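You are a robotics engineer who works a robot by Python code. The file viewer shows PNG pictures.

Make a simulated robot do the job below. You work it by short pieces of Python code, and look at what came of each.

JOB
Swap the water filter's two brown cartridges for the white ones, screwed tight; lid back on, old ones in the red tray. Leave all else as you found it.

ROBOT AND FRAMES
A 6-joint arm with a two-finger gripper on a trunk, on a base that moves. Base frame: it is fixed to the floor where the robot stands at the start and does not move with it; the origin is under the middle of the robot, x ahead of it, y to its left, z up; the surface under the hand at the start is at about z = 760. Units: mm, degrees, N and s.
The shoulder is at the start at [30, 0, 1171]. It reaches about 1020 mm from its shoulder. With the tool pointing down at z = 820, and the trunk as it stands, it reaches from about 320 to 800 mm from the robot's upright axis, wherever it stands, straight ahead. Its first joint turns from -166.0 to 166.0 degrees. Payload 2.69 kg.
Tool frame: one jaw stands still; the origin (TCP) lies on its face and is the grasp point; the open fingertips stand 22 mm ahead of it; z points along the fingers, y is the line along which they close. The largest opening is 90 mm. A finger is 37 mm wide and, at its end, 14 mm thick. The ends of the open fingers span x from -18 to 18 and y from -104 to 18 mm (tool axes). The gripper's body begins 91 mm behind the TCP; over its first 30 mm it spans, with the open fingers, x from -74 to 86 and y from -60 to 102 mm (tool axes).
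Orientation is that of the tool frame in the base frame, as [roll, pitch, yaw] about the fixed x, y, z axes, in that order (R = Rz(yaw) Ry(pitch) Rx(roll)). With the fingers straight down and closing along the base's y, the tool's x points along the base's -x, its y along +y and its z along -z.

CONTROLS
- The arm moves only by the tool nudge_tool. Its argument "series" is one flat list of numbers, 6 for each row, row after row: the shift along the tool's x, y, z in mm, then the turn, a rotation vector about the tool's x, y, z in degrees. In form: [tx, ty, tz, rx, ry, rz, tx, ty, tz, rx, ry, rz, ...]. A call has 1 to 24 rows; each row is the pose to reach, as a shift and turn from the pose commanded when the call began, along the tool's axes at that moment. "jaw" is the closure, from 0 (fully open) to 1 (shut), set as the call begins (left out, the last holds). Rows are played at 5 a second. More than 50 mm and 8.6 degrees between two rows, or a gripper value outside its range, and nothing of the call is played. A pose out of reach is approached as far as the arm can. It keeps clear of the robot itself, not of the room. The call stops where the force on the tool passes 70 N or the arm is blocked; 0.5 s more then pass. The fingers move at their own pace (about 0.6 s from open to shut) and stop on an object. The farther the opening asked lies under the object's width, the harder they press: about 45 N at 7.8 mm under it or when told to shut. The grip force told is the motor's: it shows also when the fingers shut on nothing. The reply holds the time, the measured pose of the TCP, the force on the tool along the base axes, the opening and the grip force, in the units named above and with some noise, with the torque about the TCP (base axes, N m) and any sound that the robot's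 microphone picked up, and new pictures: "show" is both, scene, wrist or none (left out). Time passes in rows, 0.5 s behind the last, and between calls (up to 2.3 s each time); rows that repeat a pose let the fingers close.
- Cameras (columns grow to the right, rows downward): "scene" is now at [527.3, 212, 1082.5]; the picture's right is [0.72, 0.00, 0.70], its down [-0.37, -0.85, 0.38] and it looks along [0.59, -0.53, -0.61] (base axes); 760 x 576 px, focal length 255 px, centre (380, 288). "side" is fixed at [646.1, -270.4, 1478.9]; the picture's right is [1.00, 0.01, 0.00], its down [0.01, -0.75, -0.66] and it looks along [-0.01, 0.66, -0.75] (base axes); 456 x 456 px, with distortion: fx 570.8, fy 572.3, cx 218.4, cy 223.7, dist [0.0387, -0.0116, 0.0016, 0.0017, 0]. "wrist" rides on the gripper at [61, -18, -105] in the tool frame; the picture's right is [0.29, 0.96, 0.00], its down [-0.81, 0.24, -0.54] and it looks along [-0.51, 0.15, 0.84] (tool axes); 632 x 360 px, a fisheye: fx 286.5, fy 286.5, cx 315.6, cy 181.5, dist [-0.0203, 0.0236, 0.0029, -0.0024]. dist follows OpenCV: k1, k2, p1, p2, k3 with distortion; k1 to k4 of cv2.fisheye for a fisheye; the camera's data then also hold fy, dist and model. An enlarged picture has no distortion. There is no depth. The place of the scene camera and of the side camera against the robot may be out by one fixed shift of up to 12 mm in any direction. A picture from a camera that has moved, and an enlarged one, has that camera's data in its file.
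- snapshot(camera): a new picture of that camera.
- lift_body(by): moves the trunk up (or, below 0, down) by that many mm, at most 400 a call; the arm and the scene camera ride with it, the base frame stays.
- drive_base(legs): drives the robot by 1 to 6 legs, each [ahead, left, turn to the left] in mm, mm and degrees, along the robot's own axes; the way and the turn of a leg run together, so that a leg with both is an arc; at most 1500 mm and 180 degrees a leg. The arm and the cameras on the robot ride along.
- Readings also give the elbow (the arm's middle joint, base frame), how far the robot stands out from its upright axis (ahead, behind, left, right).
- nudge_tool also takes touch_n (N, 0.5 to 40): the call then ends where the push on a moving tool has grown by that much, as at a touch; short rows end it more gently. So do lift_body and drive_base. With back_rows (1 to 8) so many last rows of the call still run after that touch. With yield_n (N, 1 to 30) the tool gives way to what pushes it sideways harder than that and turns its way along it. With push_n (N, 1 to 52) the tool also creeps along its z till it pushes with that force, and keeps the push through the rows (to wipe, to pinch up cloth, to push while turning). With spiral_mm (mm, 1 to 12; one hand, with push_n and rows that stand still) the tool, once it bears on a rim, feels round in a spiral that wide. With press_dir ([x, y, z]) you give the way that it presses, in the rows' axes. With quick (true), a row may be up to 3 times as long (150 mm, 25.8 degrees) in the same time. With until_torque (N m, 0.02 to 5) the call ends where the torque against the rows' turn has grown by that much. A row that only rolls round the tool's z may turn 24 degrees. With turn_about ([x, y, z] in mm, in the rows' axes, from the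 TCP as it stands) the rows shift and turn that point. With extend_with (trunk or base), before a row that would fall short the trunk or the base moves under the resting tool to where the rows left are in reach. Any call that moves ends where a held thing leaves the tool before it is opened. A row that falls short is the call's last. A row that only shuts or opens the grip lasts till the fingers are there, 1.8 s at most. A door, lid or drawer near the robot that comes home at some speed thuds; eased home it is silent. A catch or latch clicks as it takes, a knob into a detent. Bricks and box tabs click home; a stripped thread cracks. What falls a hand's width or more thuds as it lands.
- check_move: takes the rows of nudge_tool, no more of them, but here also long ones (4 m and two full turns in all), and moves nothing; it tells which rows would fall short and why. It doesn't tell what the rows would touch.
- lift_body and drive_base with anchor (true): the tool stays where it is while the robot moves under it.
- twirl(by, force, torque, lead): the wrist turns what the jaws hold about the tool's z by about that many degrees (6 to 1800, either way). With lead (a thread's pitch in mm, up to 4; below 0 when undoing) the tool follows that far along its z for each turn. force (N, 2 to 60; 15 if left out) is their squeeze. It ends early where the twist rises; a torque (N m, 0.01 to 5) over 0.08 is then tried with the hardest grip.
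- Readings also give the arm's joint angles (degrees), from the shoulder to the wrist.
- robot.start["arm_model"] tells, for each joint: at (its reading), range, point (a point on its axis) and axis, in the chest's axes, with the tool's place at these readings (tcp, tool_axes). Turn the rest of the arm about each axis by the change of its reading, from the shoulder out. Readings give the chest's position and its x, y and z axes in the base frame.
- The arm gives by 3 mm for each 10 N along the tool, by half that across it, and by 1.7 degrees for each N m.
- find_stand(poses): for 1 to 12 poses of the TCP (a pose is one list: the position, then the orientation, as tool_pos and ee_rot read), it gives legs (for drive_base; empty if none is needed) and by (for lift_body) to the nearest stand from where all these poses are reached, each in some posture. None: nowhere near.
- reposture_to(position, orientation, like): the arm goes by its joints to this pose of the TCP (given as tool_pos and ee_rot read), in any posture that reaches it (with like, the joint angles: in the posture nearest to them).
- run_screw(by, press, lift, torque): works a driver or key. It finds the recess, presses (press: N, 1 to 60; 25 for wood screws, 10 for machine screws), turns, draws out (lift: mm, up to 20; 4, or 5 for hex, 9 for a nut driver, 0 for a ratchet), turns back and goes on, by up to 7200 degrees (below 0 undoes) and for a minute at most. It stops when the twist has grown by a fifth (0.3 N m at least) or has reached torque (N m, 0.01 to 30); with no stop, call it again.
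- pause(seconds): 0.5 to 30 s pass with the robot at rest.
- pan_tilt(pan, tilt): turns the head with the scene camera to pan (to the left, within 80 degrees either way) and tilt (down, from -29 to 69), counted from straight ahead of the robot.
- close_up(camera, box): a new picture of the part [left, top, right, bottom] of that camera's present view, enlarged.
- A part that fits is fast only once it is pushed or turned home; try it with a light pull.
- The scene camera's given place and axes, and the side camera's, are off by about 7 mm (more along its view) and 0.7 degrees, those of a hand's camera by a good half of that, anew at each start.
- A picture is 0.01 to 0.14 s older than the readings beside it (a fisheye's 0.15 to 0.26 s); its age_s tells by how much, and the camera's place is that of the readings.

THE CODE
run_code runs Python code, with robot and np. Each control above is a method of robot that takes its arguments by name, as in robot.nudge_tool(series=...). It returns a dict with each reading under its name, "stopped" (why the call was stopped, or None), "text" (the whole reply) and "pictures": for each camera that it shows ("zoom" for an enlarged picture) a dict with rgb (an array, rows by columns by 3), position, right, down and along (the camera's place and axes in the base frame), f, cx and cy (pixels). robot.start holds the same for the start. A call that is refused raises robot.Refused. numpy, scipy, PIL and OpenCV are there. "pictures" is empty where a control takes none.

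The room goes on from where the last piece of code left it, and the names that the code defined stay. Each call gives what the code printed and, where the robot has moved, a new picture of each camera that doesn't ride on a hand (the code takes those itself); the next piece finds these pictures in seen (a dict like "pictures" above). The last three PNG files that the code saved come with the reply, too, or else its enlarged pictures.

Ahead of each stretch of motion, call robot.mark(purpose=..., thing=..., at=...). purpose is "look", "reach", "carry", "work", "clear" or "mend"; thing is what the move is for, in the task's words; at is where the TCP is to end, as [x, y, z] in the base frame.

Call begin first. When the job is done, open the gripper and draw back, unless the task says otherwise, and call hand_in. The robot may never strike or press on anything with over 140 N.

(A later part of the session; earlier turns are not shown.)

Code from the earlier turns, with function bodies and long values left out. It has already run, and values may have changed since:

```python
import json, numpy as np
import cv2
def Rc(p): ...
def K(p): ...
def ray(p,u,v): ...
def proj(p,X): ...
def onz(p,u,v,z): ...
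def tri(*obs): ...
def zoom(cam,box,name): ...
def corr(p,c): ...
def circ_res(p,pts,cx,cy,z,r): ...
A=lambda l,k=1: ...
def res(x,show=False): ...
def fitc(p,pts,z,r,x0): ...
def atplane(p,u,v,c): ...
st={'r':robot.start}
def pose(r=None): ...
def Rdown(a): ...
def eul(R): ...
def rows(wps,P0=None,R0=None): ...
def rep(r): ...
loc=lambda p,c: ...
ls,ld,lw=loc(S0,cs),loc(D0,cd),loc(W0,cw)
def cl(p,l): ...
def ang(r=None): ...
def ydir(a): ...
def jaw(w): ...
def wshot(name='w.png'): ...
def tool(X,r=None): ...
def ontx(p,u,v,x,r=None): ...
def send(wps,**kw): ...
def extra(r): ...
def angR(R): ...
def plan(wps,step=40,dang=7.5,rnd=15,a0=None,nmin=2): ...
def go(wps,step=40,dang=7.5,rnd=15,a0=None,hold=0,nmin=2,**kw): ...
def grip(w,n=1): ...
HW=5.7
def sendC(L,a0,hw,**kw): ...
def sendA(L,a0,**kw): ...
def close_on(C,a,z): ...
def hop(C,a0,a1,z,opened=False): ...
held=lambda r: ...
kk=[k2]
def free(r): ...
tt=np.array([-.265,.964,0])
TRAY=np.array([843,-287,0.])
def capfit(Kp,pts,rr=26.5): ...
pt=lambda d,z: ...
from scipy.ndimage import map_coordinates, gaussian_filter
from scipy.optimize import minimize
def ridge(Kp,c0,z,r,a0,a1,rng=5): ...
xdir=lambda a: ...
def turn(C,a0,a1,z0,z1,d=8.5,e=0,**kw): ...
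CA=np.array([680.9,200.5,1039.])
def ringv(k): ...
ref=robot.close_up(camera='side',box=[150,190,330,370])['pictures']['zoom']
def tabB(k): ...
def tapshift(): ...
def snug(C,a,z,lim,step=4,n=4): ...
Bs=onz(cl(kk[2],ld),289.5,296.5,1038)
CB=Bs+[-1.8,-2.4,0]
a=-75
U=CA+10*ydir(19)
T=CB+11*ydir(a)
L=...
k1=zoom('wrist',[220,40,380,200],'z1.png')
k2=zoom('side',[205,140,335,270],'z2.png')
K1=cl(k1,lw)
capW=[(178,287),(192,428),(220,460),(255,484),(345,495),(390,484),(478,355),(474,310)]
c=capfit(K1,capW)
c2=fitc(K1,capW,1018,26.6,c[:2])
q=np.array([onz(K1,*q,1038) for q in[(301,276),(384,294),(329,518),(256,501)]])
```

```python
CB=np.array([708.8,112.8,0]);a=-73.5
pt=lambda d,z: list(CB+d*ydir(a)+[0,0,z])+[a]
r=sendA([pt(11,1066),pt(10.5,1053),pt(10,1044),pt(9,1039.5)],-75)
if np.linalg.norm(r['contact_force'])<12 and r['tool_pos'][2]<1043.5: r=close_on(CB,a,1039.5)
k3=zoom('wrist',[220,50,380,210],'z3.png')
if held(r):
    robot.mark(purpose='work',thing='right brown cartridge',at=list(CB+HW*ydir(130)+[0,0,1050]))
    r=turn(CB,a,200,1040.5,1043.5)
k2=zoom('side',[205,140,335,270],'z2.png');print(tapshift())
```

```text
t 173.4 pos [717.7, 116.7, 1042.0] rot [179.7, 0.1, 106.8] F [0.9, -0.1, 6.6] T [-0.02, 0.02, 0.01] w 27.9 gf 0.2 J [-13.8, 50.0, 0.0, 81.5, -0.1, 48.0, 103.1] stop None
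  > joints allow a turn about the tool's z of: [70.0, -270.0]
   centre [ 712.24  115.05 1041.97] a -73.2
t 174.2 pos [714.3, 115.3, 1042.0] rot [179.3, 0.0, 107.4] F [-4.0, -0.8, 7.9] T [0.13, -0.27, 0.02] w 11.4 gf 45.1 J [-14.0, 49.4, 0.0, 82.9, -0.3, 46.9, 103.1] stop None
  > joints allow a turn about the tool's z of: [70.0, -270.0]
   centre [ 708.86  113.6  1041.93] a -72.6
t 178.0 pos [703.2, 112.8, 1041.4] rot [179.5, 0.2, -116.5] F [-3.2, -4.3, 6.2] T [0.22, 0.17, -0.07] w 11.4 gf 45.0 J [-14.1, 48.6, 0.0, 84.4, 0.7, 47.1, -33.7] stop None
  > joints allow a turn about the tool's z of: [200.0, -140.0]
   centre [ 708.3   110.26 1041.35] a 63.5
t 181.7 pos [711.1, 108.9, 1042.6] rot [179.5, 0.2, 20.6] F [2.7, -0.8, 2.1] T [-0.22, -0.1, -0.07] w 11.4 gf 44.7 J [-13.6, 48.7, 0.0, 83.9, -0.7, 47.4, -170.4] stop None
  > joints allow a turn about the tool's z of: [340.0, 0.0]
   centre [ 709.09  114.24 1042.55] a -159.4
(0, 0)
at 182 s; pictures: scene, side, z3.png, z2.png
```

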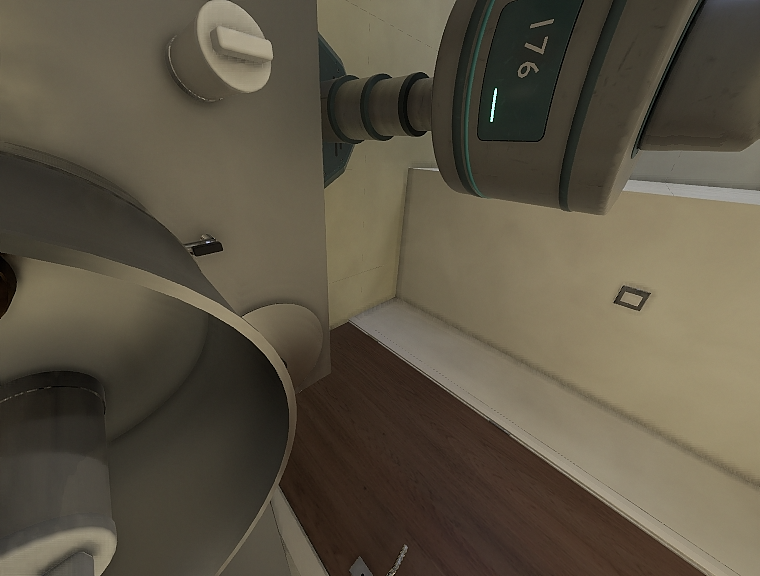

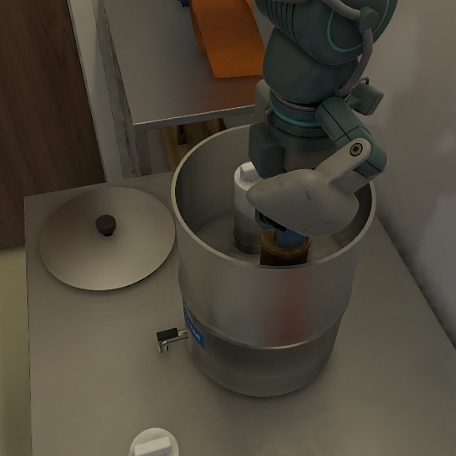

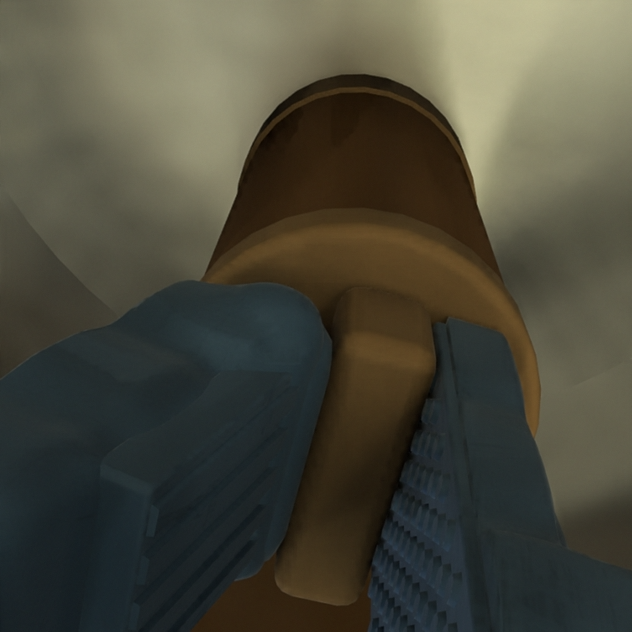

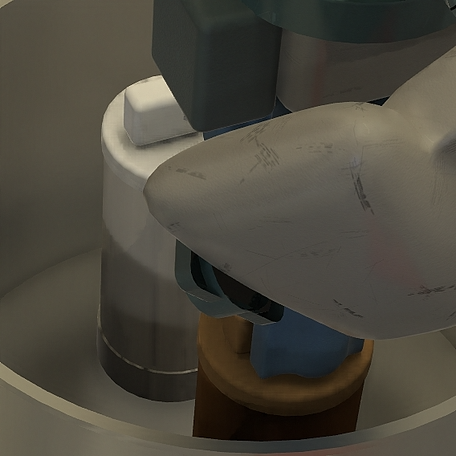

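```python
CB=np.array([708.5,112.4,0]);zc=1041.6;ac=200;ok=True;kb=[]
for i in range(4):
    r=hop(CB,ac,ac-180,zc)
    if not held(r): ok=False;break
    r=turn(CB,ac-180,197,zc+0.8,zc+2.2);ac=197;zc+=0.87
    kb.append((pose(),zoom('wrist',[220,50,380,210],'z3.png')))
    if r['stopped'] or np.hypot(*r['contact_force'][:2])>9: ok=False;break
if ok:
    r=hop(CB,197,17,zc)
    if held(r): r=turn(CB,17,135,zc+1,zc+4.5)
k3=zoom('wrist',[220,50,380,210],'z3.png');kb.append((pose(),k3))
k2=zoom('side',[205,140,335,270],'z2.png');print(tapshift())
```

```text
t 182.2 pos [711.0, 108.5, 1042.8] rot [180.0, -0.2, 20.4] F [3.3, -0.7, 2.9] T [-0.01, 0.03, -0.03] w 28.0 gf 0.0 J [-13.5, 48.5, 0.0, 84.3, -0.3, 46.7, -170.7] stop None
  > mean force: [3.13, -1.0, 2.35]
  > joints allow a turn about the tool's z of: [340.0, 0.0]
t 185.6 pos [704.8, 122.6, 1043.1] rot [-179.6, 0.0, -159.4] F [-1.1, 0.0, 3.5] T [0.0, 0.03, -0.01] w 28.0 gf 0.0 J [-14.9, 48.9, 0.0, 83.6, -0.4, 47.4, 10.6] stop None
  > joints allow a turn about the tool's z of: [160.0, -180.0]
   centre [ 706.81  117.26 1043.14] a 20.6
t 186.4 pos [706.4, 117.4, 1044.6] rot [179.7, 0.0, -159.5] F [-1.4, -2.1, 3.9] T [0.49, 0.21, 0.02] w 11.3 gf 44.9 J [-14.3, 48.8, 0.0, 83.7, 0.5, 47.2, 9.5] stop None
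  > joints allow a turn about the tool's z of: [160.0, -180.0]
   centre [ 708.4   112.06 1044.57] a 20.5
t 191.1 pos [710.4, 107.2, 1044.1] rot [179.7, 0.0, 17.6] F [-2.9, -0.1, 1.7] T [-0.2, -0.13, -0.01] w 11.3 gf 44.6 J [-13.5, 48.5, 0.0, 84.2, -0.4, 47.2, -167.7] stop None
  > joints allow a turn about the tool's z of: [340.0, 0.0]
   centre [ 708.68  112.63 1044.07] a -162.4
t 191.9 pos [710.8, 107.0, 1044.1] rot [179.5, -0.1, 17.6] F [-1.7, -0.9, 1.4] T [0.04, 0.05, 0.02] w 27.8 gf 0.1 J [-13.5, 48.5, 0.0, 84.1, -0.5, 47.2, -167.7] stop None
  > mean force: [-1.38, -0.06, 1.32]
  > joints allow a turn about the tool's z of: [340.0, 0.0]
t 195.1 pos [704.9, 123.0, 1044.1] rot [-179.9, -0.1, -162.4] F [-1.2, 0.9, 2.3] T [0.03, 0.0, 0.0] w 27.8 gf 0.0 J [-14.8, 48.9, 0.0, 83.3, -0.1, 47.8, 13.4] stop None
  > joints allow a turn about the tool's z of: [160.0, -180.0]
   centre [ 706.62  117.57 1044.11] a 17.6
t 195.9 pos [705.7, 117.0, 1045.1] rot [179.6, 0.0, -162.6] F [1.9, -1.3, 3.8] T [0.31, 0.06, 0.01] w 11.5 gf 44.7 J [-14.3, 48.7, 0.0, 83.8, 0.5, 47.2, 12.6] stop None
  > joints allow a turn about the tool's z of: [160.0, -180.0]
   centre [ 707.4   111.56 1045.06] a 17.4
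t 200.9 pos [709.8, 106.6, 1045.0] rot [179.5, 0.0, 17.8] F [-1.3, -2.9, 2.9] T [-0.22, -0.13, -0.02] w 11.5 gf 45.0 J [-13.6, 48.5, 0.0, 84.0, -0.6, 47.4, -167.5] stop None
  > joints allow a turn about the tool's z of: [340.0, 0.0]
   centre [ 708.06  112.03 1044.95] a -162.2
t 201.4 pos [709.8, 106.4, 1045.1] rot [179.8, 0.0, 18.0] F [-0.3, -2.6, 1.1] T [0.0, 0.0, 0.01] w 28.2 gf 0.2 J [-13.5, 48.5, 0.0, 84.1, -0.2, 47.3, -168.2] stop None
  > mean force: [-1.58, -2.45, 1.59]
  > joints allow a turn about the tool's z of: [340.0, 0.0]
t 204.6 pos [706.6, 120.9, 1044.6] rot [-179.9, -0.1, -162.3] F [-1.2, 1.3, 2.4] T [0.05, 0.01, 0.0] w 28.2 gf 0.0 J [-14.8, 48.9, 0.0, 83.2, -0.1, 47.9, 13.3] stop None
  > joints allow a turn about the tool's z of: [160.0, -180.0]
   centre [ 708.33  115.47 1044.61] a 17.7
t 205.1 pos [707.5, 118.0, 1044.8] rot [179.9, 0.1, -162.3] F [0.6, 0.8, 3.6] T [0.38, 0.0, -0.03] w 11.6 gf 36.4 J [-14.4, 48.9, 0.0, 83.3, 0.1, 47.7, 12.8] stop None
  > joints allow a turn about the tool's z of: [160.0, -180.0]
   centre [ 709.23  112.57 1044.79] a 17.7
t 210.2 pos [709.9, 106.9, 1046.6] rot [179.7, 0.0, 18.0] F [-4.8, -0.9, -0.3] T [-0.14, -0.24, -0.03] w 11.2 gf 44.9 J [-13.5, 48.3, 0.0, 84.3, -0.5, 47.3, -168.1] stop None
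  > joints allow a turn about the tool's z of: [340.0, 0.0]
   centre [ 708.14  112.32 1046.57] a -162.0
t 211.6 pos [710.0, 106.7, 1046.6] rot [179.4, 0.0, 18.3] F [0.4, -0.1, 0.9] T [-0.01, 0.0, -0.01] w 27.9 gf 0.1 J [-13.6, 48.2, 0.0, 84.4, -0.8, 47.3, -168.1] stop None
  > mean force: [-0.92, -0.27, 0.56]
  > joints allow a turn about the tool's z of: [340.0, 0.0]
t 214.8 pos [705.0, 122.3, 1045.4] rot [-179.9, 0.0, -162.5] F [-1.6, 1.4, 4.1] T [0.01, 0.08, -0.02] w 27.9 gf 0.1 J [-14.8, 48.8, 0.0, 83.3, -0.1, 47.7, 13.4] stop None
  > joints allow a turn about the tool's z of: [160.0, -180.0]
   centre [ 706.71  116.86 1045.41] a 17.5
t 215.6 pos [707.3, 118.0, 1046.7] rot [179.5, 0.0, -162.5] F [1.4, -1.1, 6.7] T [0.33, 0.1, 0.07] w 11.4 gf 44.8 J [-14.3, 48.7, 0.0, 83.5, 0.5, 47.5, 12.5] stop None
  > joints allow a turn about the tool's z of: [160.0, -180.0]
   centre [ 709.01  112.56 1046.65] a 17.5
t 220.6 pos [709.6, 106.5, 1047.5] rot [179.5, 0.1, 18.0] F [-1.9, -2.2, 1.2] T [-0.22, -0.12, -0.03] w 11.4 gf 44.7 J [-13.6, 48.3, 0.0, 84.2, -0.7, 47.5, -167.9] stop None
  > joints allow a turn about the tool's z of: [340.0, 0.0]
   centre [ 707.84  111.92 1047.45] a -162.0
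t 221.1 pos [710.8, 106.8, 1046.6] rot [179.8, -0.2, 17.7] F [-0.3, -2.4, -1.0] T [0.01, 0.04, 0.01] w 28.2 gf 0.0 J [-13.5, 48.1, 0.0, 84.5, -0.4, 47.0, -167.9] stop None
  > mean force: [-1.54, -2.79, 0.05]
  > joints allow a turn about the tool's z of: [340.0, 0.0]
t 224.3 pos [705.8, 122.4, 1047.3] rot [-179.7, -0.1, -162.5] F [-2.2, 1.2, 4.0] T [0.08, 0.03, -0.02] w 28.2 gf 0.1 J [-14.9, 48.8, 0.0, 83.2, -0.4, 48.0, 13.8] stop None
  > joints allow a turn about the tool's z of: [160.0, -180.0]
   centre [ 707.51  116.96 1047.33] a 17.5
t 224.9 pos [707.1, 117.5, 1046.9] rot [179.8, 0.0, -162.6] F [-1.0, 1.2, 4.5] T [0.57, 0.19, 0.0] w 11.6 gf 42.7 J [-14.4, 48.7, 0.0, 83.3, 0.2, 47.8, 12.9] stop None
  > joints allow a turn about the tool's z of: [160.0, -180.0]
   centre [ 708.8   112.06 1046.88] a 17.4
t 228.1 pos [703.4, 109.1, 1048.8] rot [179.4, 0.0, -44.4] F [-2.6, -0.7, -2.6] T [-0.11, 0.28, -0.01] w 10.6 gf 45.1 J [-13.9, 47.8, 0.0, 84.7, -0.2, 47.9, -105.4] stop None
  > joints allow a turn about the tool's z of: [270.0, -60.0]
   centre [ 707.39  113.17 1048.74] a 135.6
(0, 0)
at 228 s; pictures: scene, side, z3.png, z2.png
```

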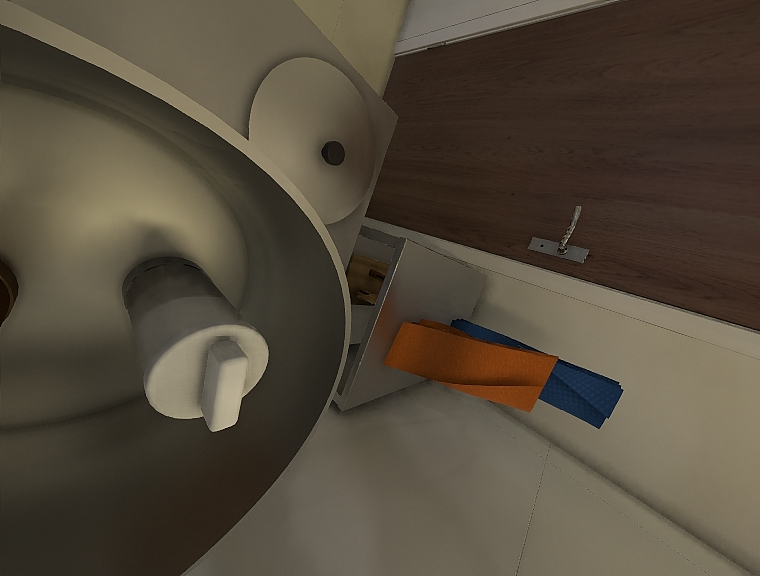

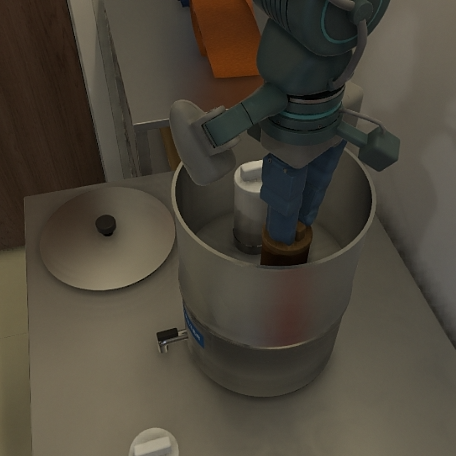

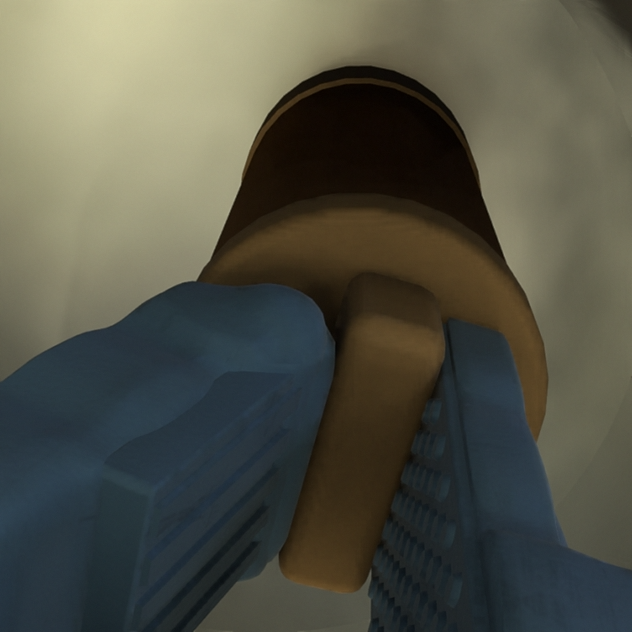

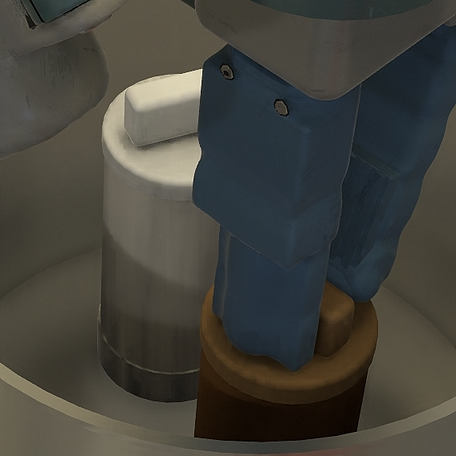

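```python
a=70;Q=TRAY+48*tt+HW*ydir(a)
robot.mark(purpose='carry',thing='right brown cartridge',at=[Q[0],Q[1],896])
P,_=st['cmd']
r=sendA([[P[0],P[1],z,135] for z in(1053,1057,1062,1067)],135,touch_n=7)
if not r['stopped']:
    kb.append((pose(),zoom('wrist',[220,50,380,210],'z3.png')))
    r=go([[P[0],P[1],1205,122],[750,-20,1200,100],[Q[0],Q[1],1060,a+3],[Q[0],Q[1],903,a]],a0=135,step=45,dang=8.3,rnd=18)
    if not r['stopped']: r=sendA([[Q[0],Q[1],z,a] for z in(900,897,894,891,888)],a,touch_n=4)
W6=wshot()
```

```text
t 229.4 pos [705.3, 108.4, 1067.1] rot [-180.0, -0.1, -44.6] F [-0.5, -0.2, -2.7] T [-0.02, 0.0, 0.02] w 10.6 gf 45.0 J [-13.8, 45.9, 0.0, 85.2, -0.2, 48.5, -105.4] stop None
  > joints allow a turn about the tool's z of: [270.0, -60.0]
   centre [ 709.3   112.46 1067.1 ] a 135.4
t 234.1 pos [829.6, -235.5, 903.0] rot [-179.7, 0.0, -109.3] F [0.3, -0.2, -1.9] T [-0.02, 0.0, 0.0] w 10.6 gf 45.6 J [18.7, 66.5, 0.0, 71.4, 0.0, 41.6, -73.2] stop None
  > joints allow a turn about the tool's z of: [240.0, -100.0]
t 235.4 pos [828.7, -237.6, 898.2] rot [-179.7, 0.0, -109.3] F [0.0, 0.1, -0.7] T [0.0, -0.03, -0.04] w 10.6 gf 45.1 J [18.7, 67.0, 0.0, 71.3, 0.0, 41.1, -73.3] stop stopped in row 4: the force on the tool changed by as much as was asked; the commanded pose now lies on the row's line, as far along as the tool got
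  > joints allow a turn about the tool's z of: [240.0, -100.0]
  > stopped in row 4: the force on the tool changed by as much as was asked; the commanded pose now lies on the row's line, as far along as the tool got
   centre [ 834.08 -239.48  898.23] a 70.7
at 235 s; pictures: scene, side, z3.png, w.png
```

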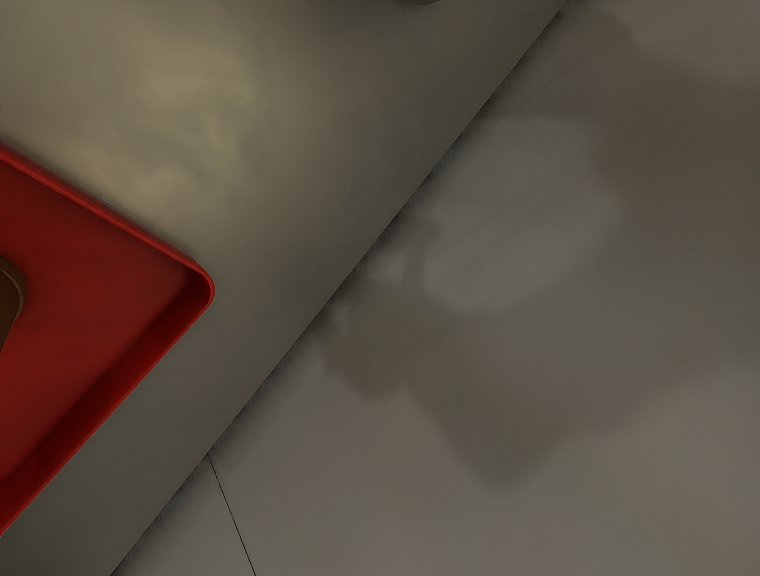

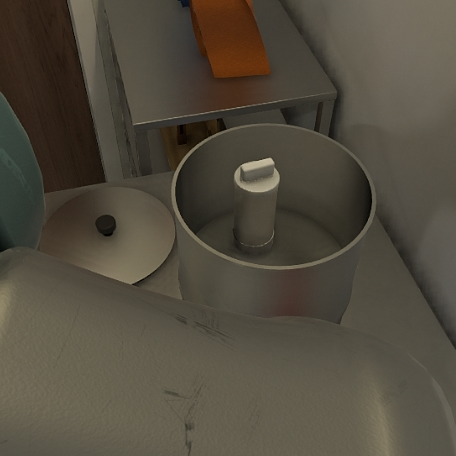

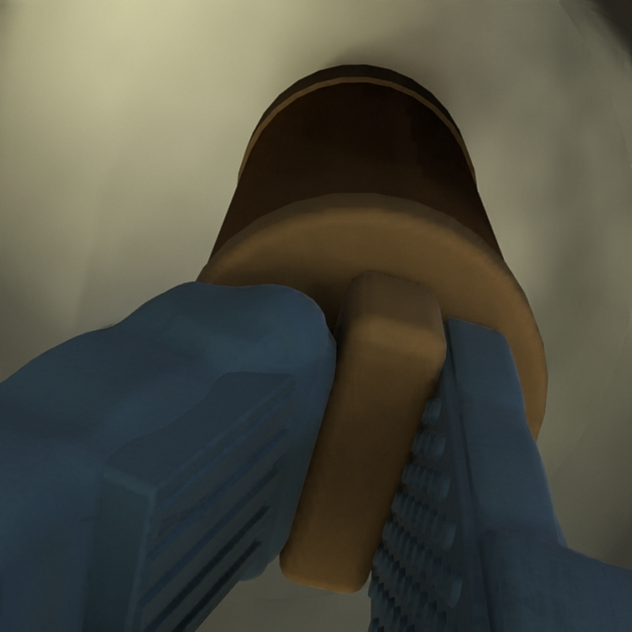

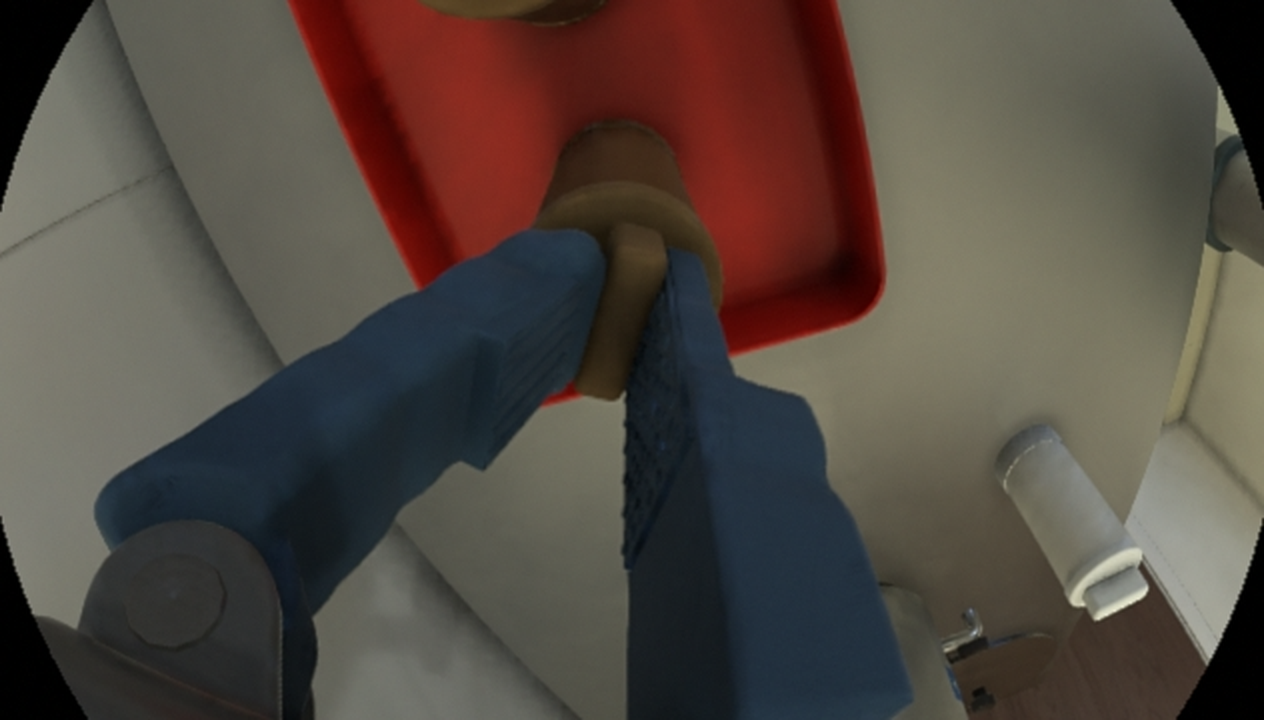

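```python
st['cmd']=(np.array([829.2,-236.8,897.2]),Rdown(70.6))
U=st['cmd'][0]+4*ydir(70.6)
C1=np.array([571,-57.5,0]);a=188.5;T=C1+12*ydir(a)
Qp=plan([[U[0],U[1],903,70.6],[U[0],U[1],945,70.6],[T[0],T[1],935,a]],step=40,dang=8.4,rnd=7)
print(len(Qp),robot.check_move(series=rows([(q[:3],Rdown(q[3])) for q in Qp[:24]],*st['cmd']))['text'])
robot.mark(purpose='clear',thing='right brown cartridge',at=[U[0],U[1],940])
grip(30)
robot.mark(purpose='reach',thing='near white cartridge',at=list(C1+ydir(a)*6+[0,0,892]))
r=go([[U[0],U[1],903,70.6],[U[0],U[1],945,70.6],[T[0],T[1],935,a]],step=40,dang=8.4,rnd=7)
W7=wshot();k1=zoom('wrist',[220,40,380,200],'z1.png')
```

```text
18 every row is in reach
t 236.0 pos [828.4, -237.8, 898.7] rot [-179.8, 0.0, -109.3] F [0.0, -0.4, 0.0] T [-0.03, -0.06, -0.01] w 29.4 gf 0.0 J [18.7, 67.0, 0.0, 71.3, 0.1, 41.3, -73.3] stop None
  > mean force: [-0.07, 0.03, -0.35]
  > joints allow a turn about the tool's z of: [240.0, -100.0]
t 240.4 pos [572.2, -68.5, 934.9] rot [179.8, -0.1, 8.3] F [0.8, 0.7, 0.3] T [0.03, -0.01, -0.01] w 29.4 gf 0.0 J [-2.3, 44.7, 0.0, 122.5, -1.3, 12.6, -168.6] stop None
  > joints allow a turn about the tool's z of: [340.0, 0.0]
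at 240 s; pictures: scene, side, w.png, z1.png
```

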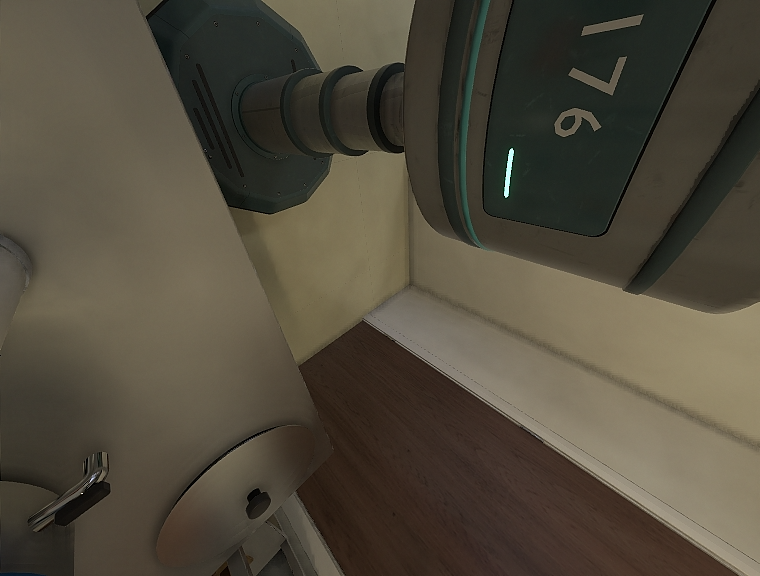

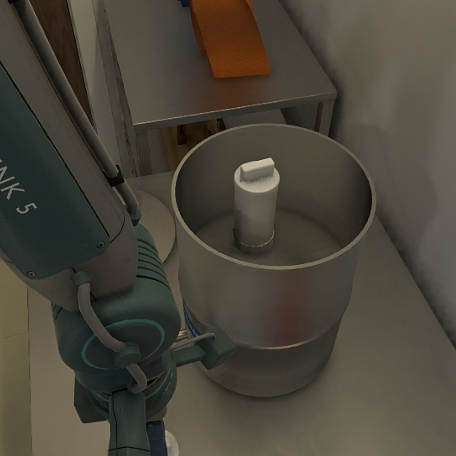

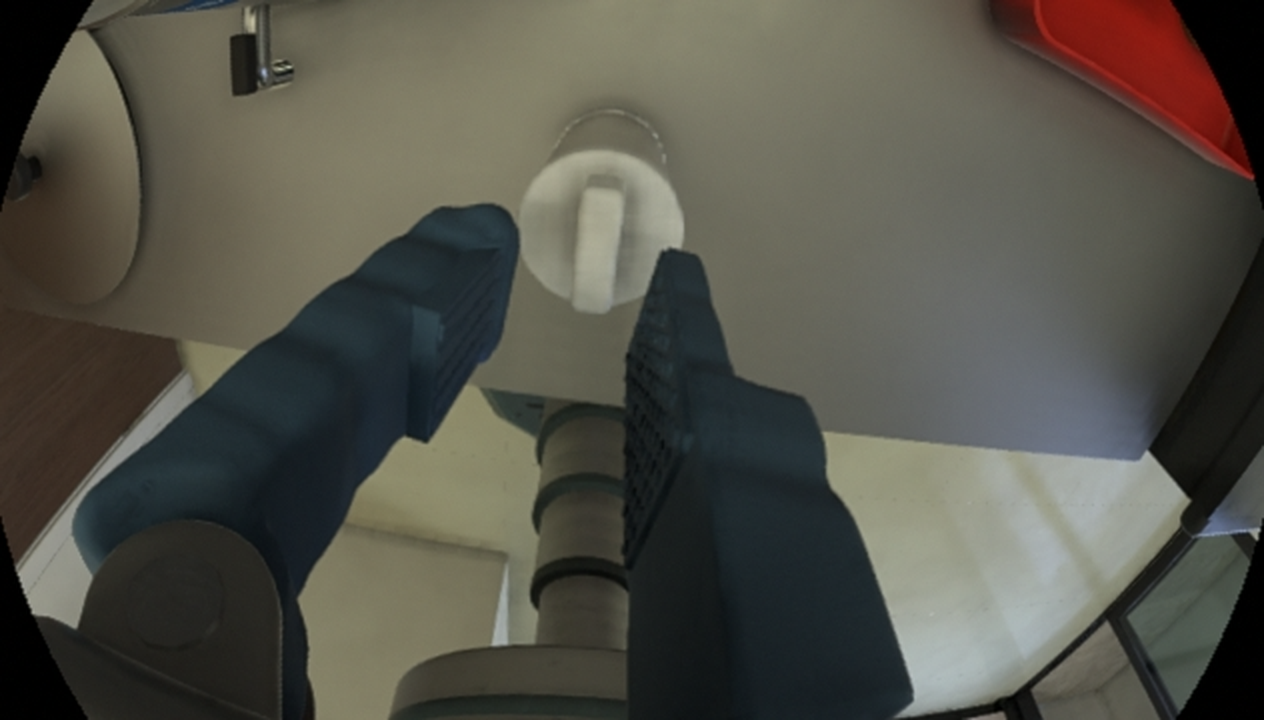

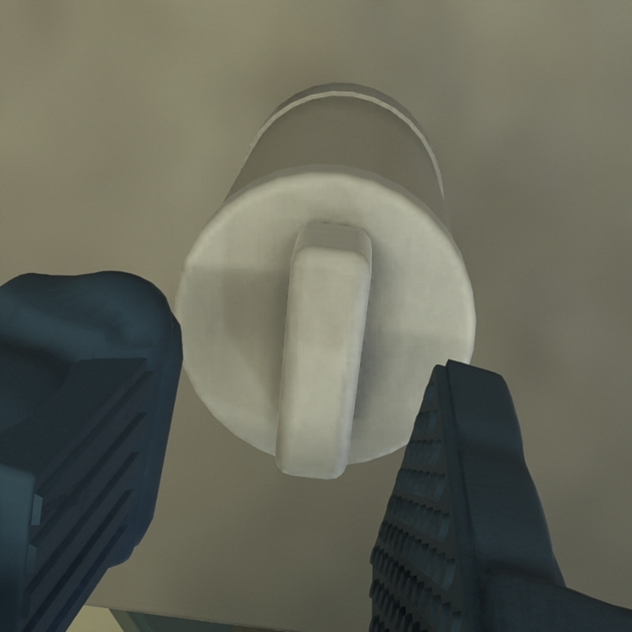

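```python
K1=cl(k1,lw)
capW=[(176,300),(190,252),(190,381),(220,424),(262,452),(360,463),(400,448),(470,358),(476,320),(468,272)]
c=capfit(K1,capW);c2=fitc(K1,capW,869,26.5,c[:2]);print(c2,tool([*c2[0],869]))
q=np.array([onz(K1,*q,889) for q in[(291,245),(372,251),(345,481),(274,474)]]);print(q.mean(0),tool(q.mean(0)),np.degrees(np.arctan2(*(q[2]+q[3]-q[0]-q[1])[1::-1])))
```

```text
cap [574.62 -57.09 869.29] tool [  3.93 -11.17  65.58] [-1. -0. -0.  1.  1. -0. -1. -2.  0.  2.]
(array([574.5 , -57.13]), np.float64(1.996842641931628)) [  3.8  -11.15  65.87]
[574.98 -56.84 889.  ] [  4.35 -11.3   45.87] -162.08387465365178
at 240 s; pictures: none, as the robot has not moved
```

```python
P0,R0=st['cmd'];C1=P0+R0@np.array([2.5,-11.8,0]);C1[2]=0;a=189.5
pt=lambda d,z: list(C1+d*ydir(a)+[0,0,z])+[a]
r=sendA([pt(12,928),pt(12,916),pt(11.5,903),pt(10.5,895),pt(9,891.5)],188.5)
k1=zoom('wrist',[220,50,380,210],'z1.png')
if np.linalg.norm(r['contact_force'])<10 and r['tool_pos'][2]<895: r=close_on(C1,a,891.5)
k3=zoom('wrist',[220,50,380,210],'z3.png')
```

```text
t 241.7 pos [574.7, -67.3, 894.8] rot [179.7, -0.1, 9.3] F [0.3, -4.3, 7.9] T [-0.13, 0.03, 0.0] w 29.4 gf 0.0 J [-2.5, 50.8, 0.0, 120.0, -2.4, 9.1, -168.3] stop None
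  > joints allow a turn about the tool's z of: [340.0, 0.0]
   centre [573.78 -61.67 894.77] a -170.7
t 242.6 pos [575.3, -62.8, 894.2] rot [179.5, -0.2, 9.6] F [-0.2, 1.1, 10.0] T [-0.19, -0.04, 0.03] w 11.4 gf 44.7 J [-3.0, 50.8, 0.0, 119.8, -3.0, 9.2, -167.5] stop None
  > joints allow a turn about the tool's z of: [340.0, 0.0]
   centre [574.35 -57.18 894.15] a -170.4
at 243 s; pictures: scene, side, z1.png, z3.png
```

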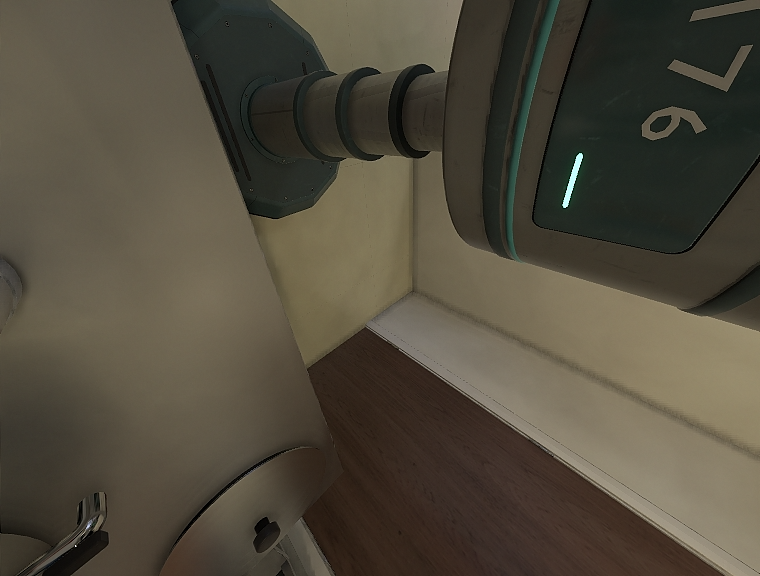

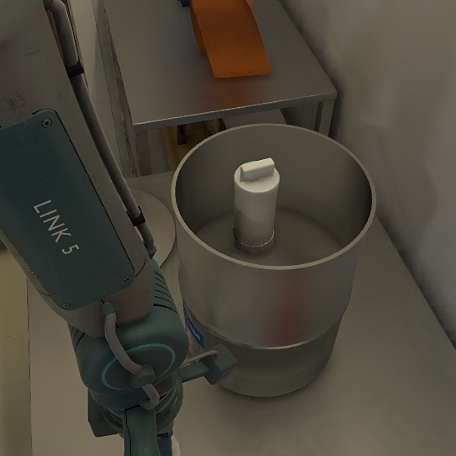

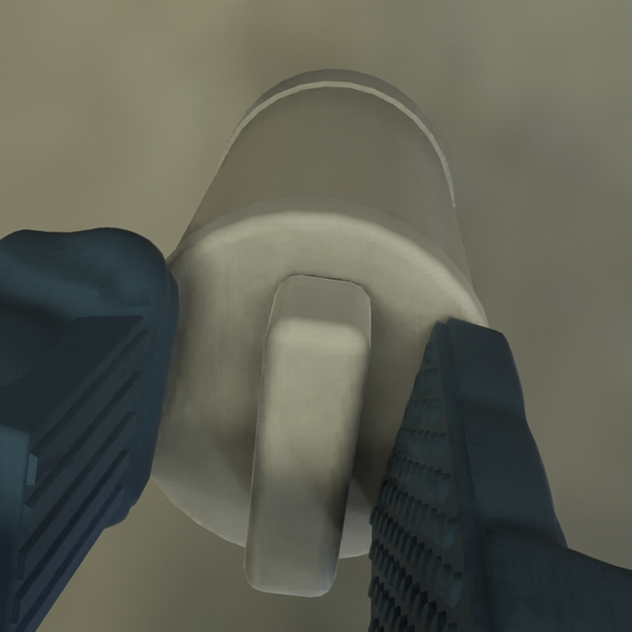

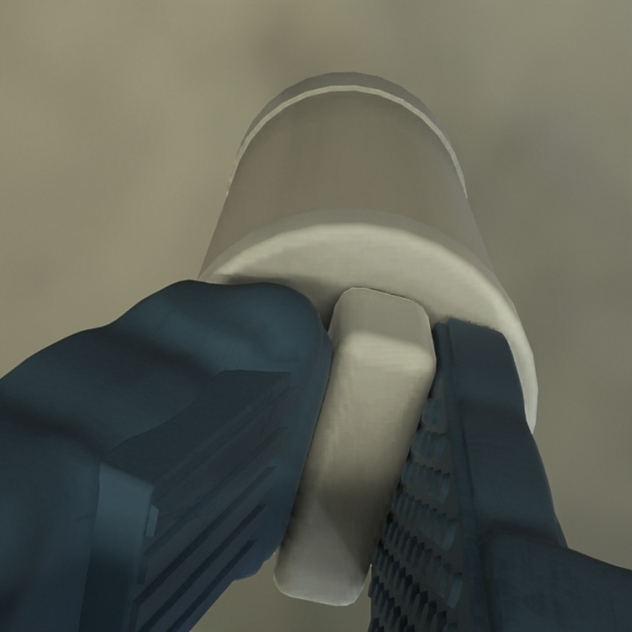

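```python
a=195;T=CB+ydir(a)*HW
robot.mark(purpose='carry',thing='near white cartridge',at=[T[0],T[1],1047])
P,_=st['cmd']
r=go([[P[0],P[1],1050,188.5],[615,-5,1205,190],[T[0],T[1],1205,a],[T[0],T[1],1066,a]],a0=189.5,step=45,rnd=18)
k2=zoom('side',[205,140,335,270],'z2.png')
k3=zoom('wrist',[220,50,380,210],'z3.png')
def foot(ps,k):
    P,R=ps;aa=angR(R);c0=P-5.7*R[:,1];z=P[2]-116
    c,sc=ridge(cl(k,lw),c0,z,26.5,aa+180-70,aa+180+70);return c,(R.T@(np.r_[c,z]-P))[:2],round(aa),sc
for ps,k in kb: print('old',foot(ps,k))
print('new',foot(pose(),k3))
```

```text
t 246.4 pos [710.6, 107.1, 1064.8] rot [179.8, -0.2, 15.2] F [-0.3, -0.2, -2.1] T [0.0, -0.01, 0.0] w 11.4 gf 44.7 J [-13.5, 46.6, 0.0, 84.3, -0.3, 48.8, -165.3] stop None
  > joints allow a turn about the tool's z of: [330.0, 0.0]
old (array([712.67, 116.44]), array([ 4.96, -8.73]), -162, np.float64(11.2))
old (array([713.17, 114.89]), array([ 5.74, -7.88]), -162, np.float64(9.9))
old (array([711.89, 112.85]), array([ 3.73, -5.65]), -162, np.float64(10.7))
old (array([712.74, 115.17]), array([ 5.87, -8.29]), -162, np.float64(9.5))
old (array([709.91, 110.17]), array([ 3.9 , -6.53]), 136, np.float64(9.7))
old (array([714.41, 110.2 ]), array([ 5.02, -7.67]), 135, np.float64(12.0))
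new (array([710.14, 115.23]), array([ 1.28, -8.37]), -165, np.float64(15.4))
at 246 s; pictures: scene, side, z2.png, z3.png
```

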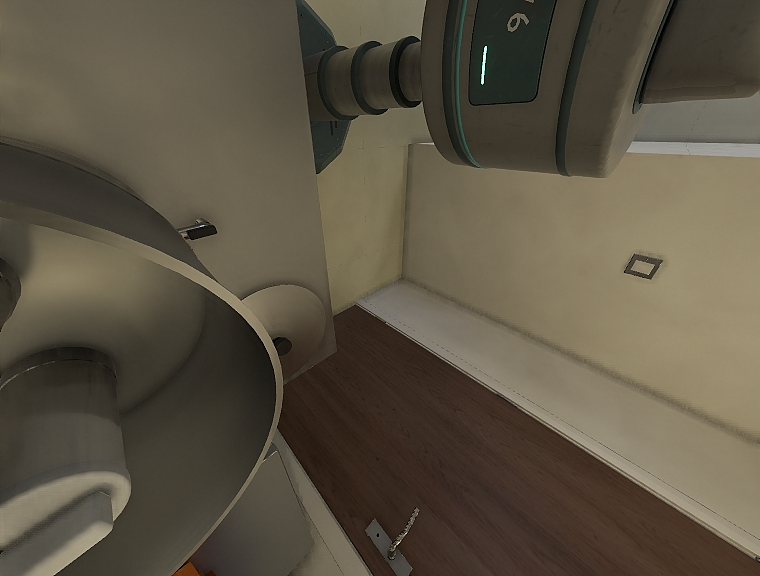

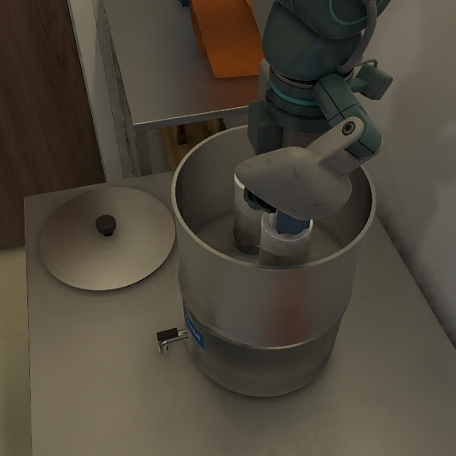

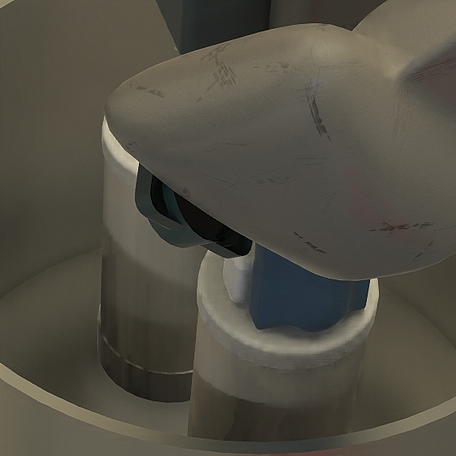

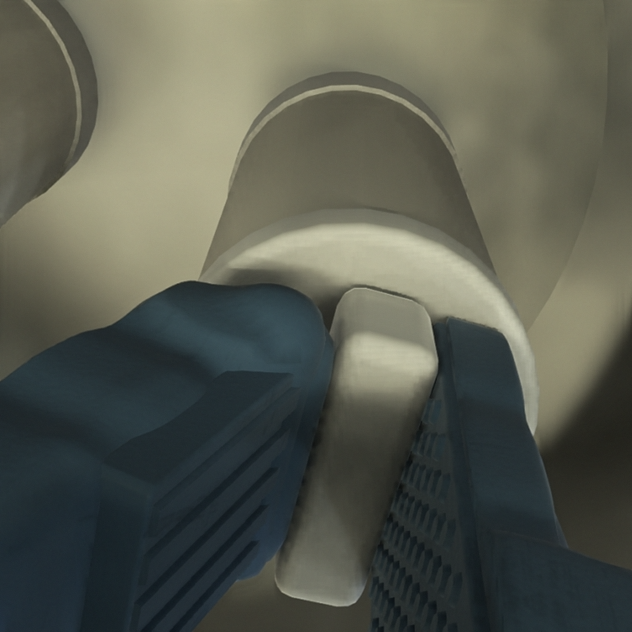

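```python
def ridge(Kp,c0,z,r,a0,a1,rng=6,off=4.5):
    g=gaussian_filter(Kp['rgb'].astype(float)[:,:,0],0.8)
    t=np.radians(np.linspace(a0,a1,70))
    def sc(c):
        P=proj(Kp,np.c_[c[0]+r*np.cos(t),c[1]+r*np.sin(t),np.full_like(t,z)])
        d=np.gradient(P,axis=0);n=np.c_[-d[:,1],d[:,0]]/np.linalg.norm(d,axis=1)[:,None]*off
        m=lambda P:map_coordinates(g,[P[:,1],P[:,0]],order=1)
        return -(m(P)-np.maximum(m(P+n),m(P-n))).mean()
    best=min([(sc(np.array(c0[:2])+[i,j]),i,j) for i in np.arange(-rng,rng+.1,.5) for j in np.arange(-rng,rng+.1,.5)])
    f=minimize(sc,np.array(c0[:2])+best[1:],method='Nelder-Mead',options=dict(initial_simplex=np.array(c0[:2])+best[1:]+np.array([[0,0],[.3,0],[0,.3]])));return f.x,round(-f.fun,1)
for ps,k in kb: print('old',foot(ps,k))
print('new',foot(pose(),k3))
```

```text
old (array([710.38, 113.94]), array([ 2.02, -7.04]), -162, np.float64(19.5))
old (array([710.84, 112.53]), array([ 2.8 , -6.34]), -162, np.float64(16.5))
old (array([711.94, 112.92]), array([ 3.8, -5.7]), -162, np.float64(16.1))
old (array([710.53, 112.57]), array([ 2.97, -6.5 ]), -162, np.float64(15.5))
old (array([710.  , 110.16]), array([ 3.97, -6.59]), 136, np.float64(9.0))
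old (array([711.23, 110.89]), array([ 2.27, -5.94]), 135, np.float64(9.4))
new (array([710.24, 115.16]), array([ 1.36, -8.28]), -165, np.float64(31.3))
at 246 s; pictures: none, as the robot has not moved
```

```python
P,_=st['cmd'];T=P+[0.7,-2.0,0]
r=sendA([[T[0],T[1],z,195] for z in(1063,1060,1057,1054.5,1052,1050,1048,1046,1044,1042)],195,touch_n=5)
k2=zoom('side',[205,140,335,270],'z2.png')
k3=zoom('wrist',[220,50,380,210],'z3.png');print('new',foot(pose(),k3))
```

```text
t 248.8 pos [710.7, 106.7, 1046.7] rot [179.4, 0.0, 15.1] F [3.1, 1.7, -1.5] T [-0.24, -0.04, -0.02] w 11.4 gf 44.8 J [-13.6, 48.2, 0.0, 84.2, -0.8, 47.5, -164.8] stop stopped in row 9: the force on the tool changed by as much as was asked; the commanded pose now lies on the row's line, as far along as the tool got
  > joints allow a turn about the tool's z of: [330.0, 0.0]
  > stopped in row 9: the force on the tool changed by as much as was asked; the commanded pose now lies on the row's line, as far along as the tool got
   centre [ 709.22  112.2  1046.64] a -164.9
new (array([711.19, 110.94]), array([ 1.58, -5.18]), -165, np.float64(28.6))
at 249 s; pictures: scene, side, z2.png, z3.png
```

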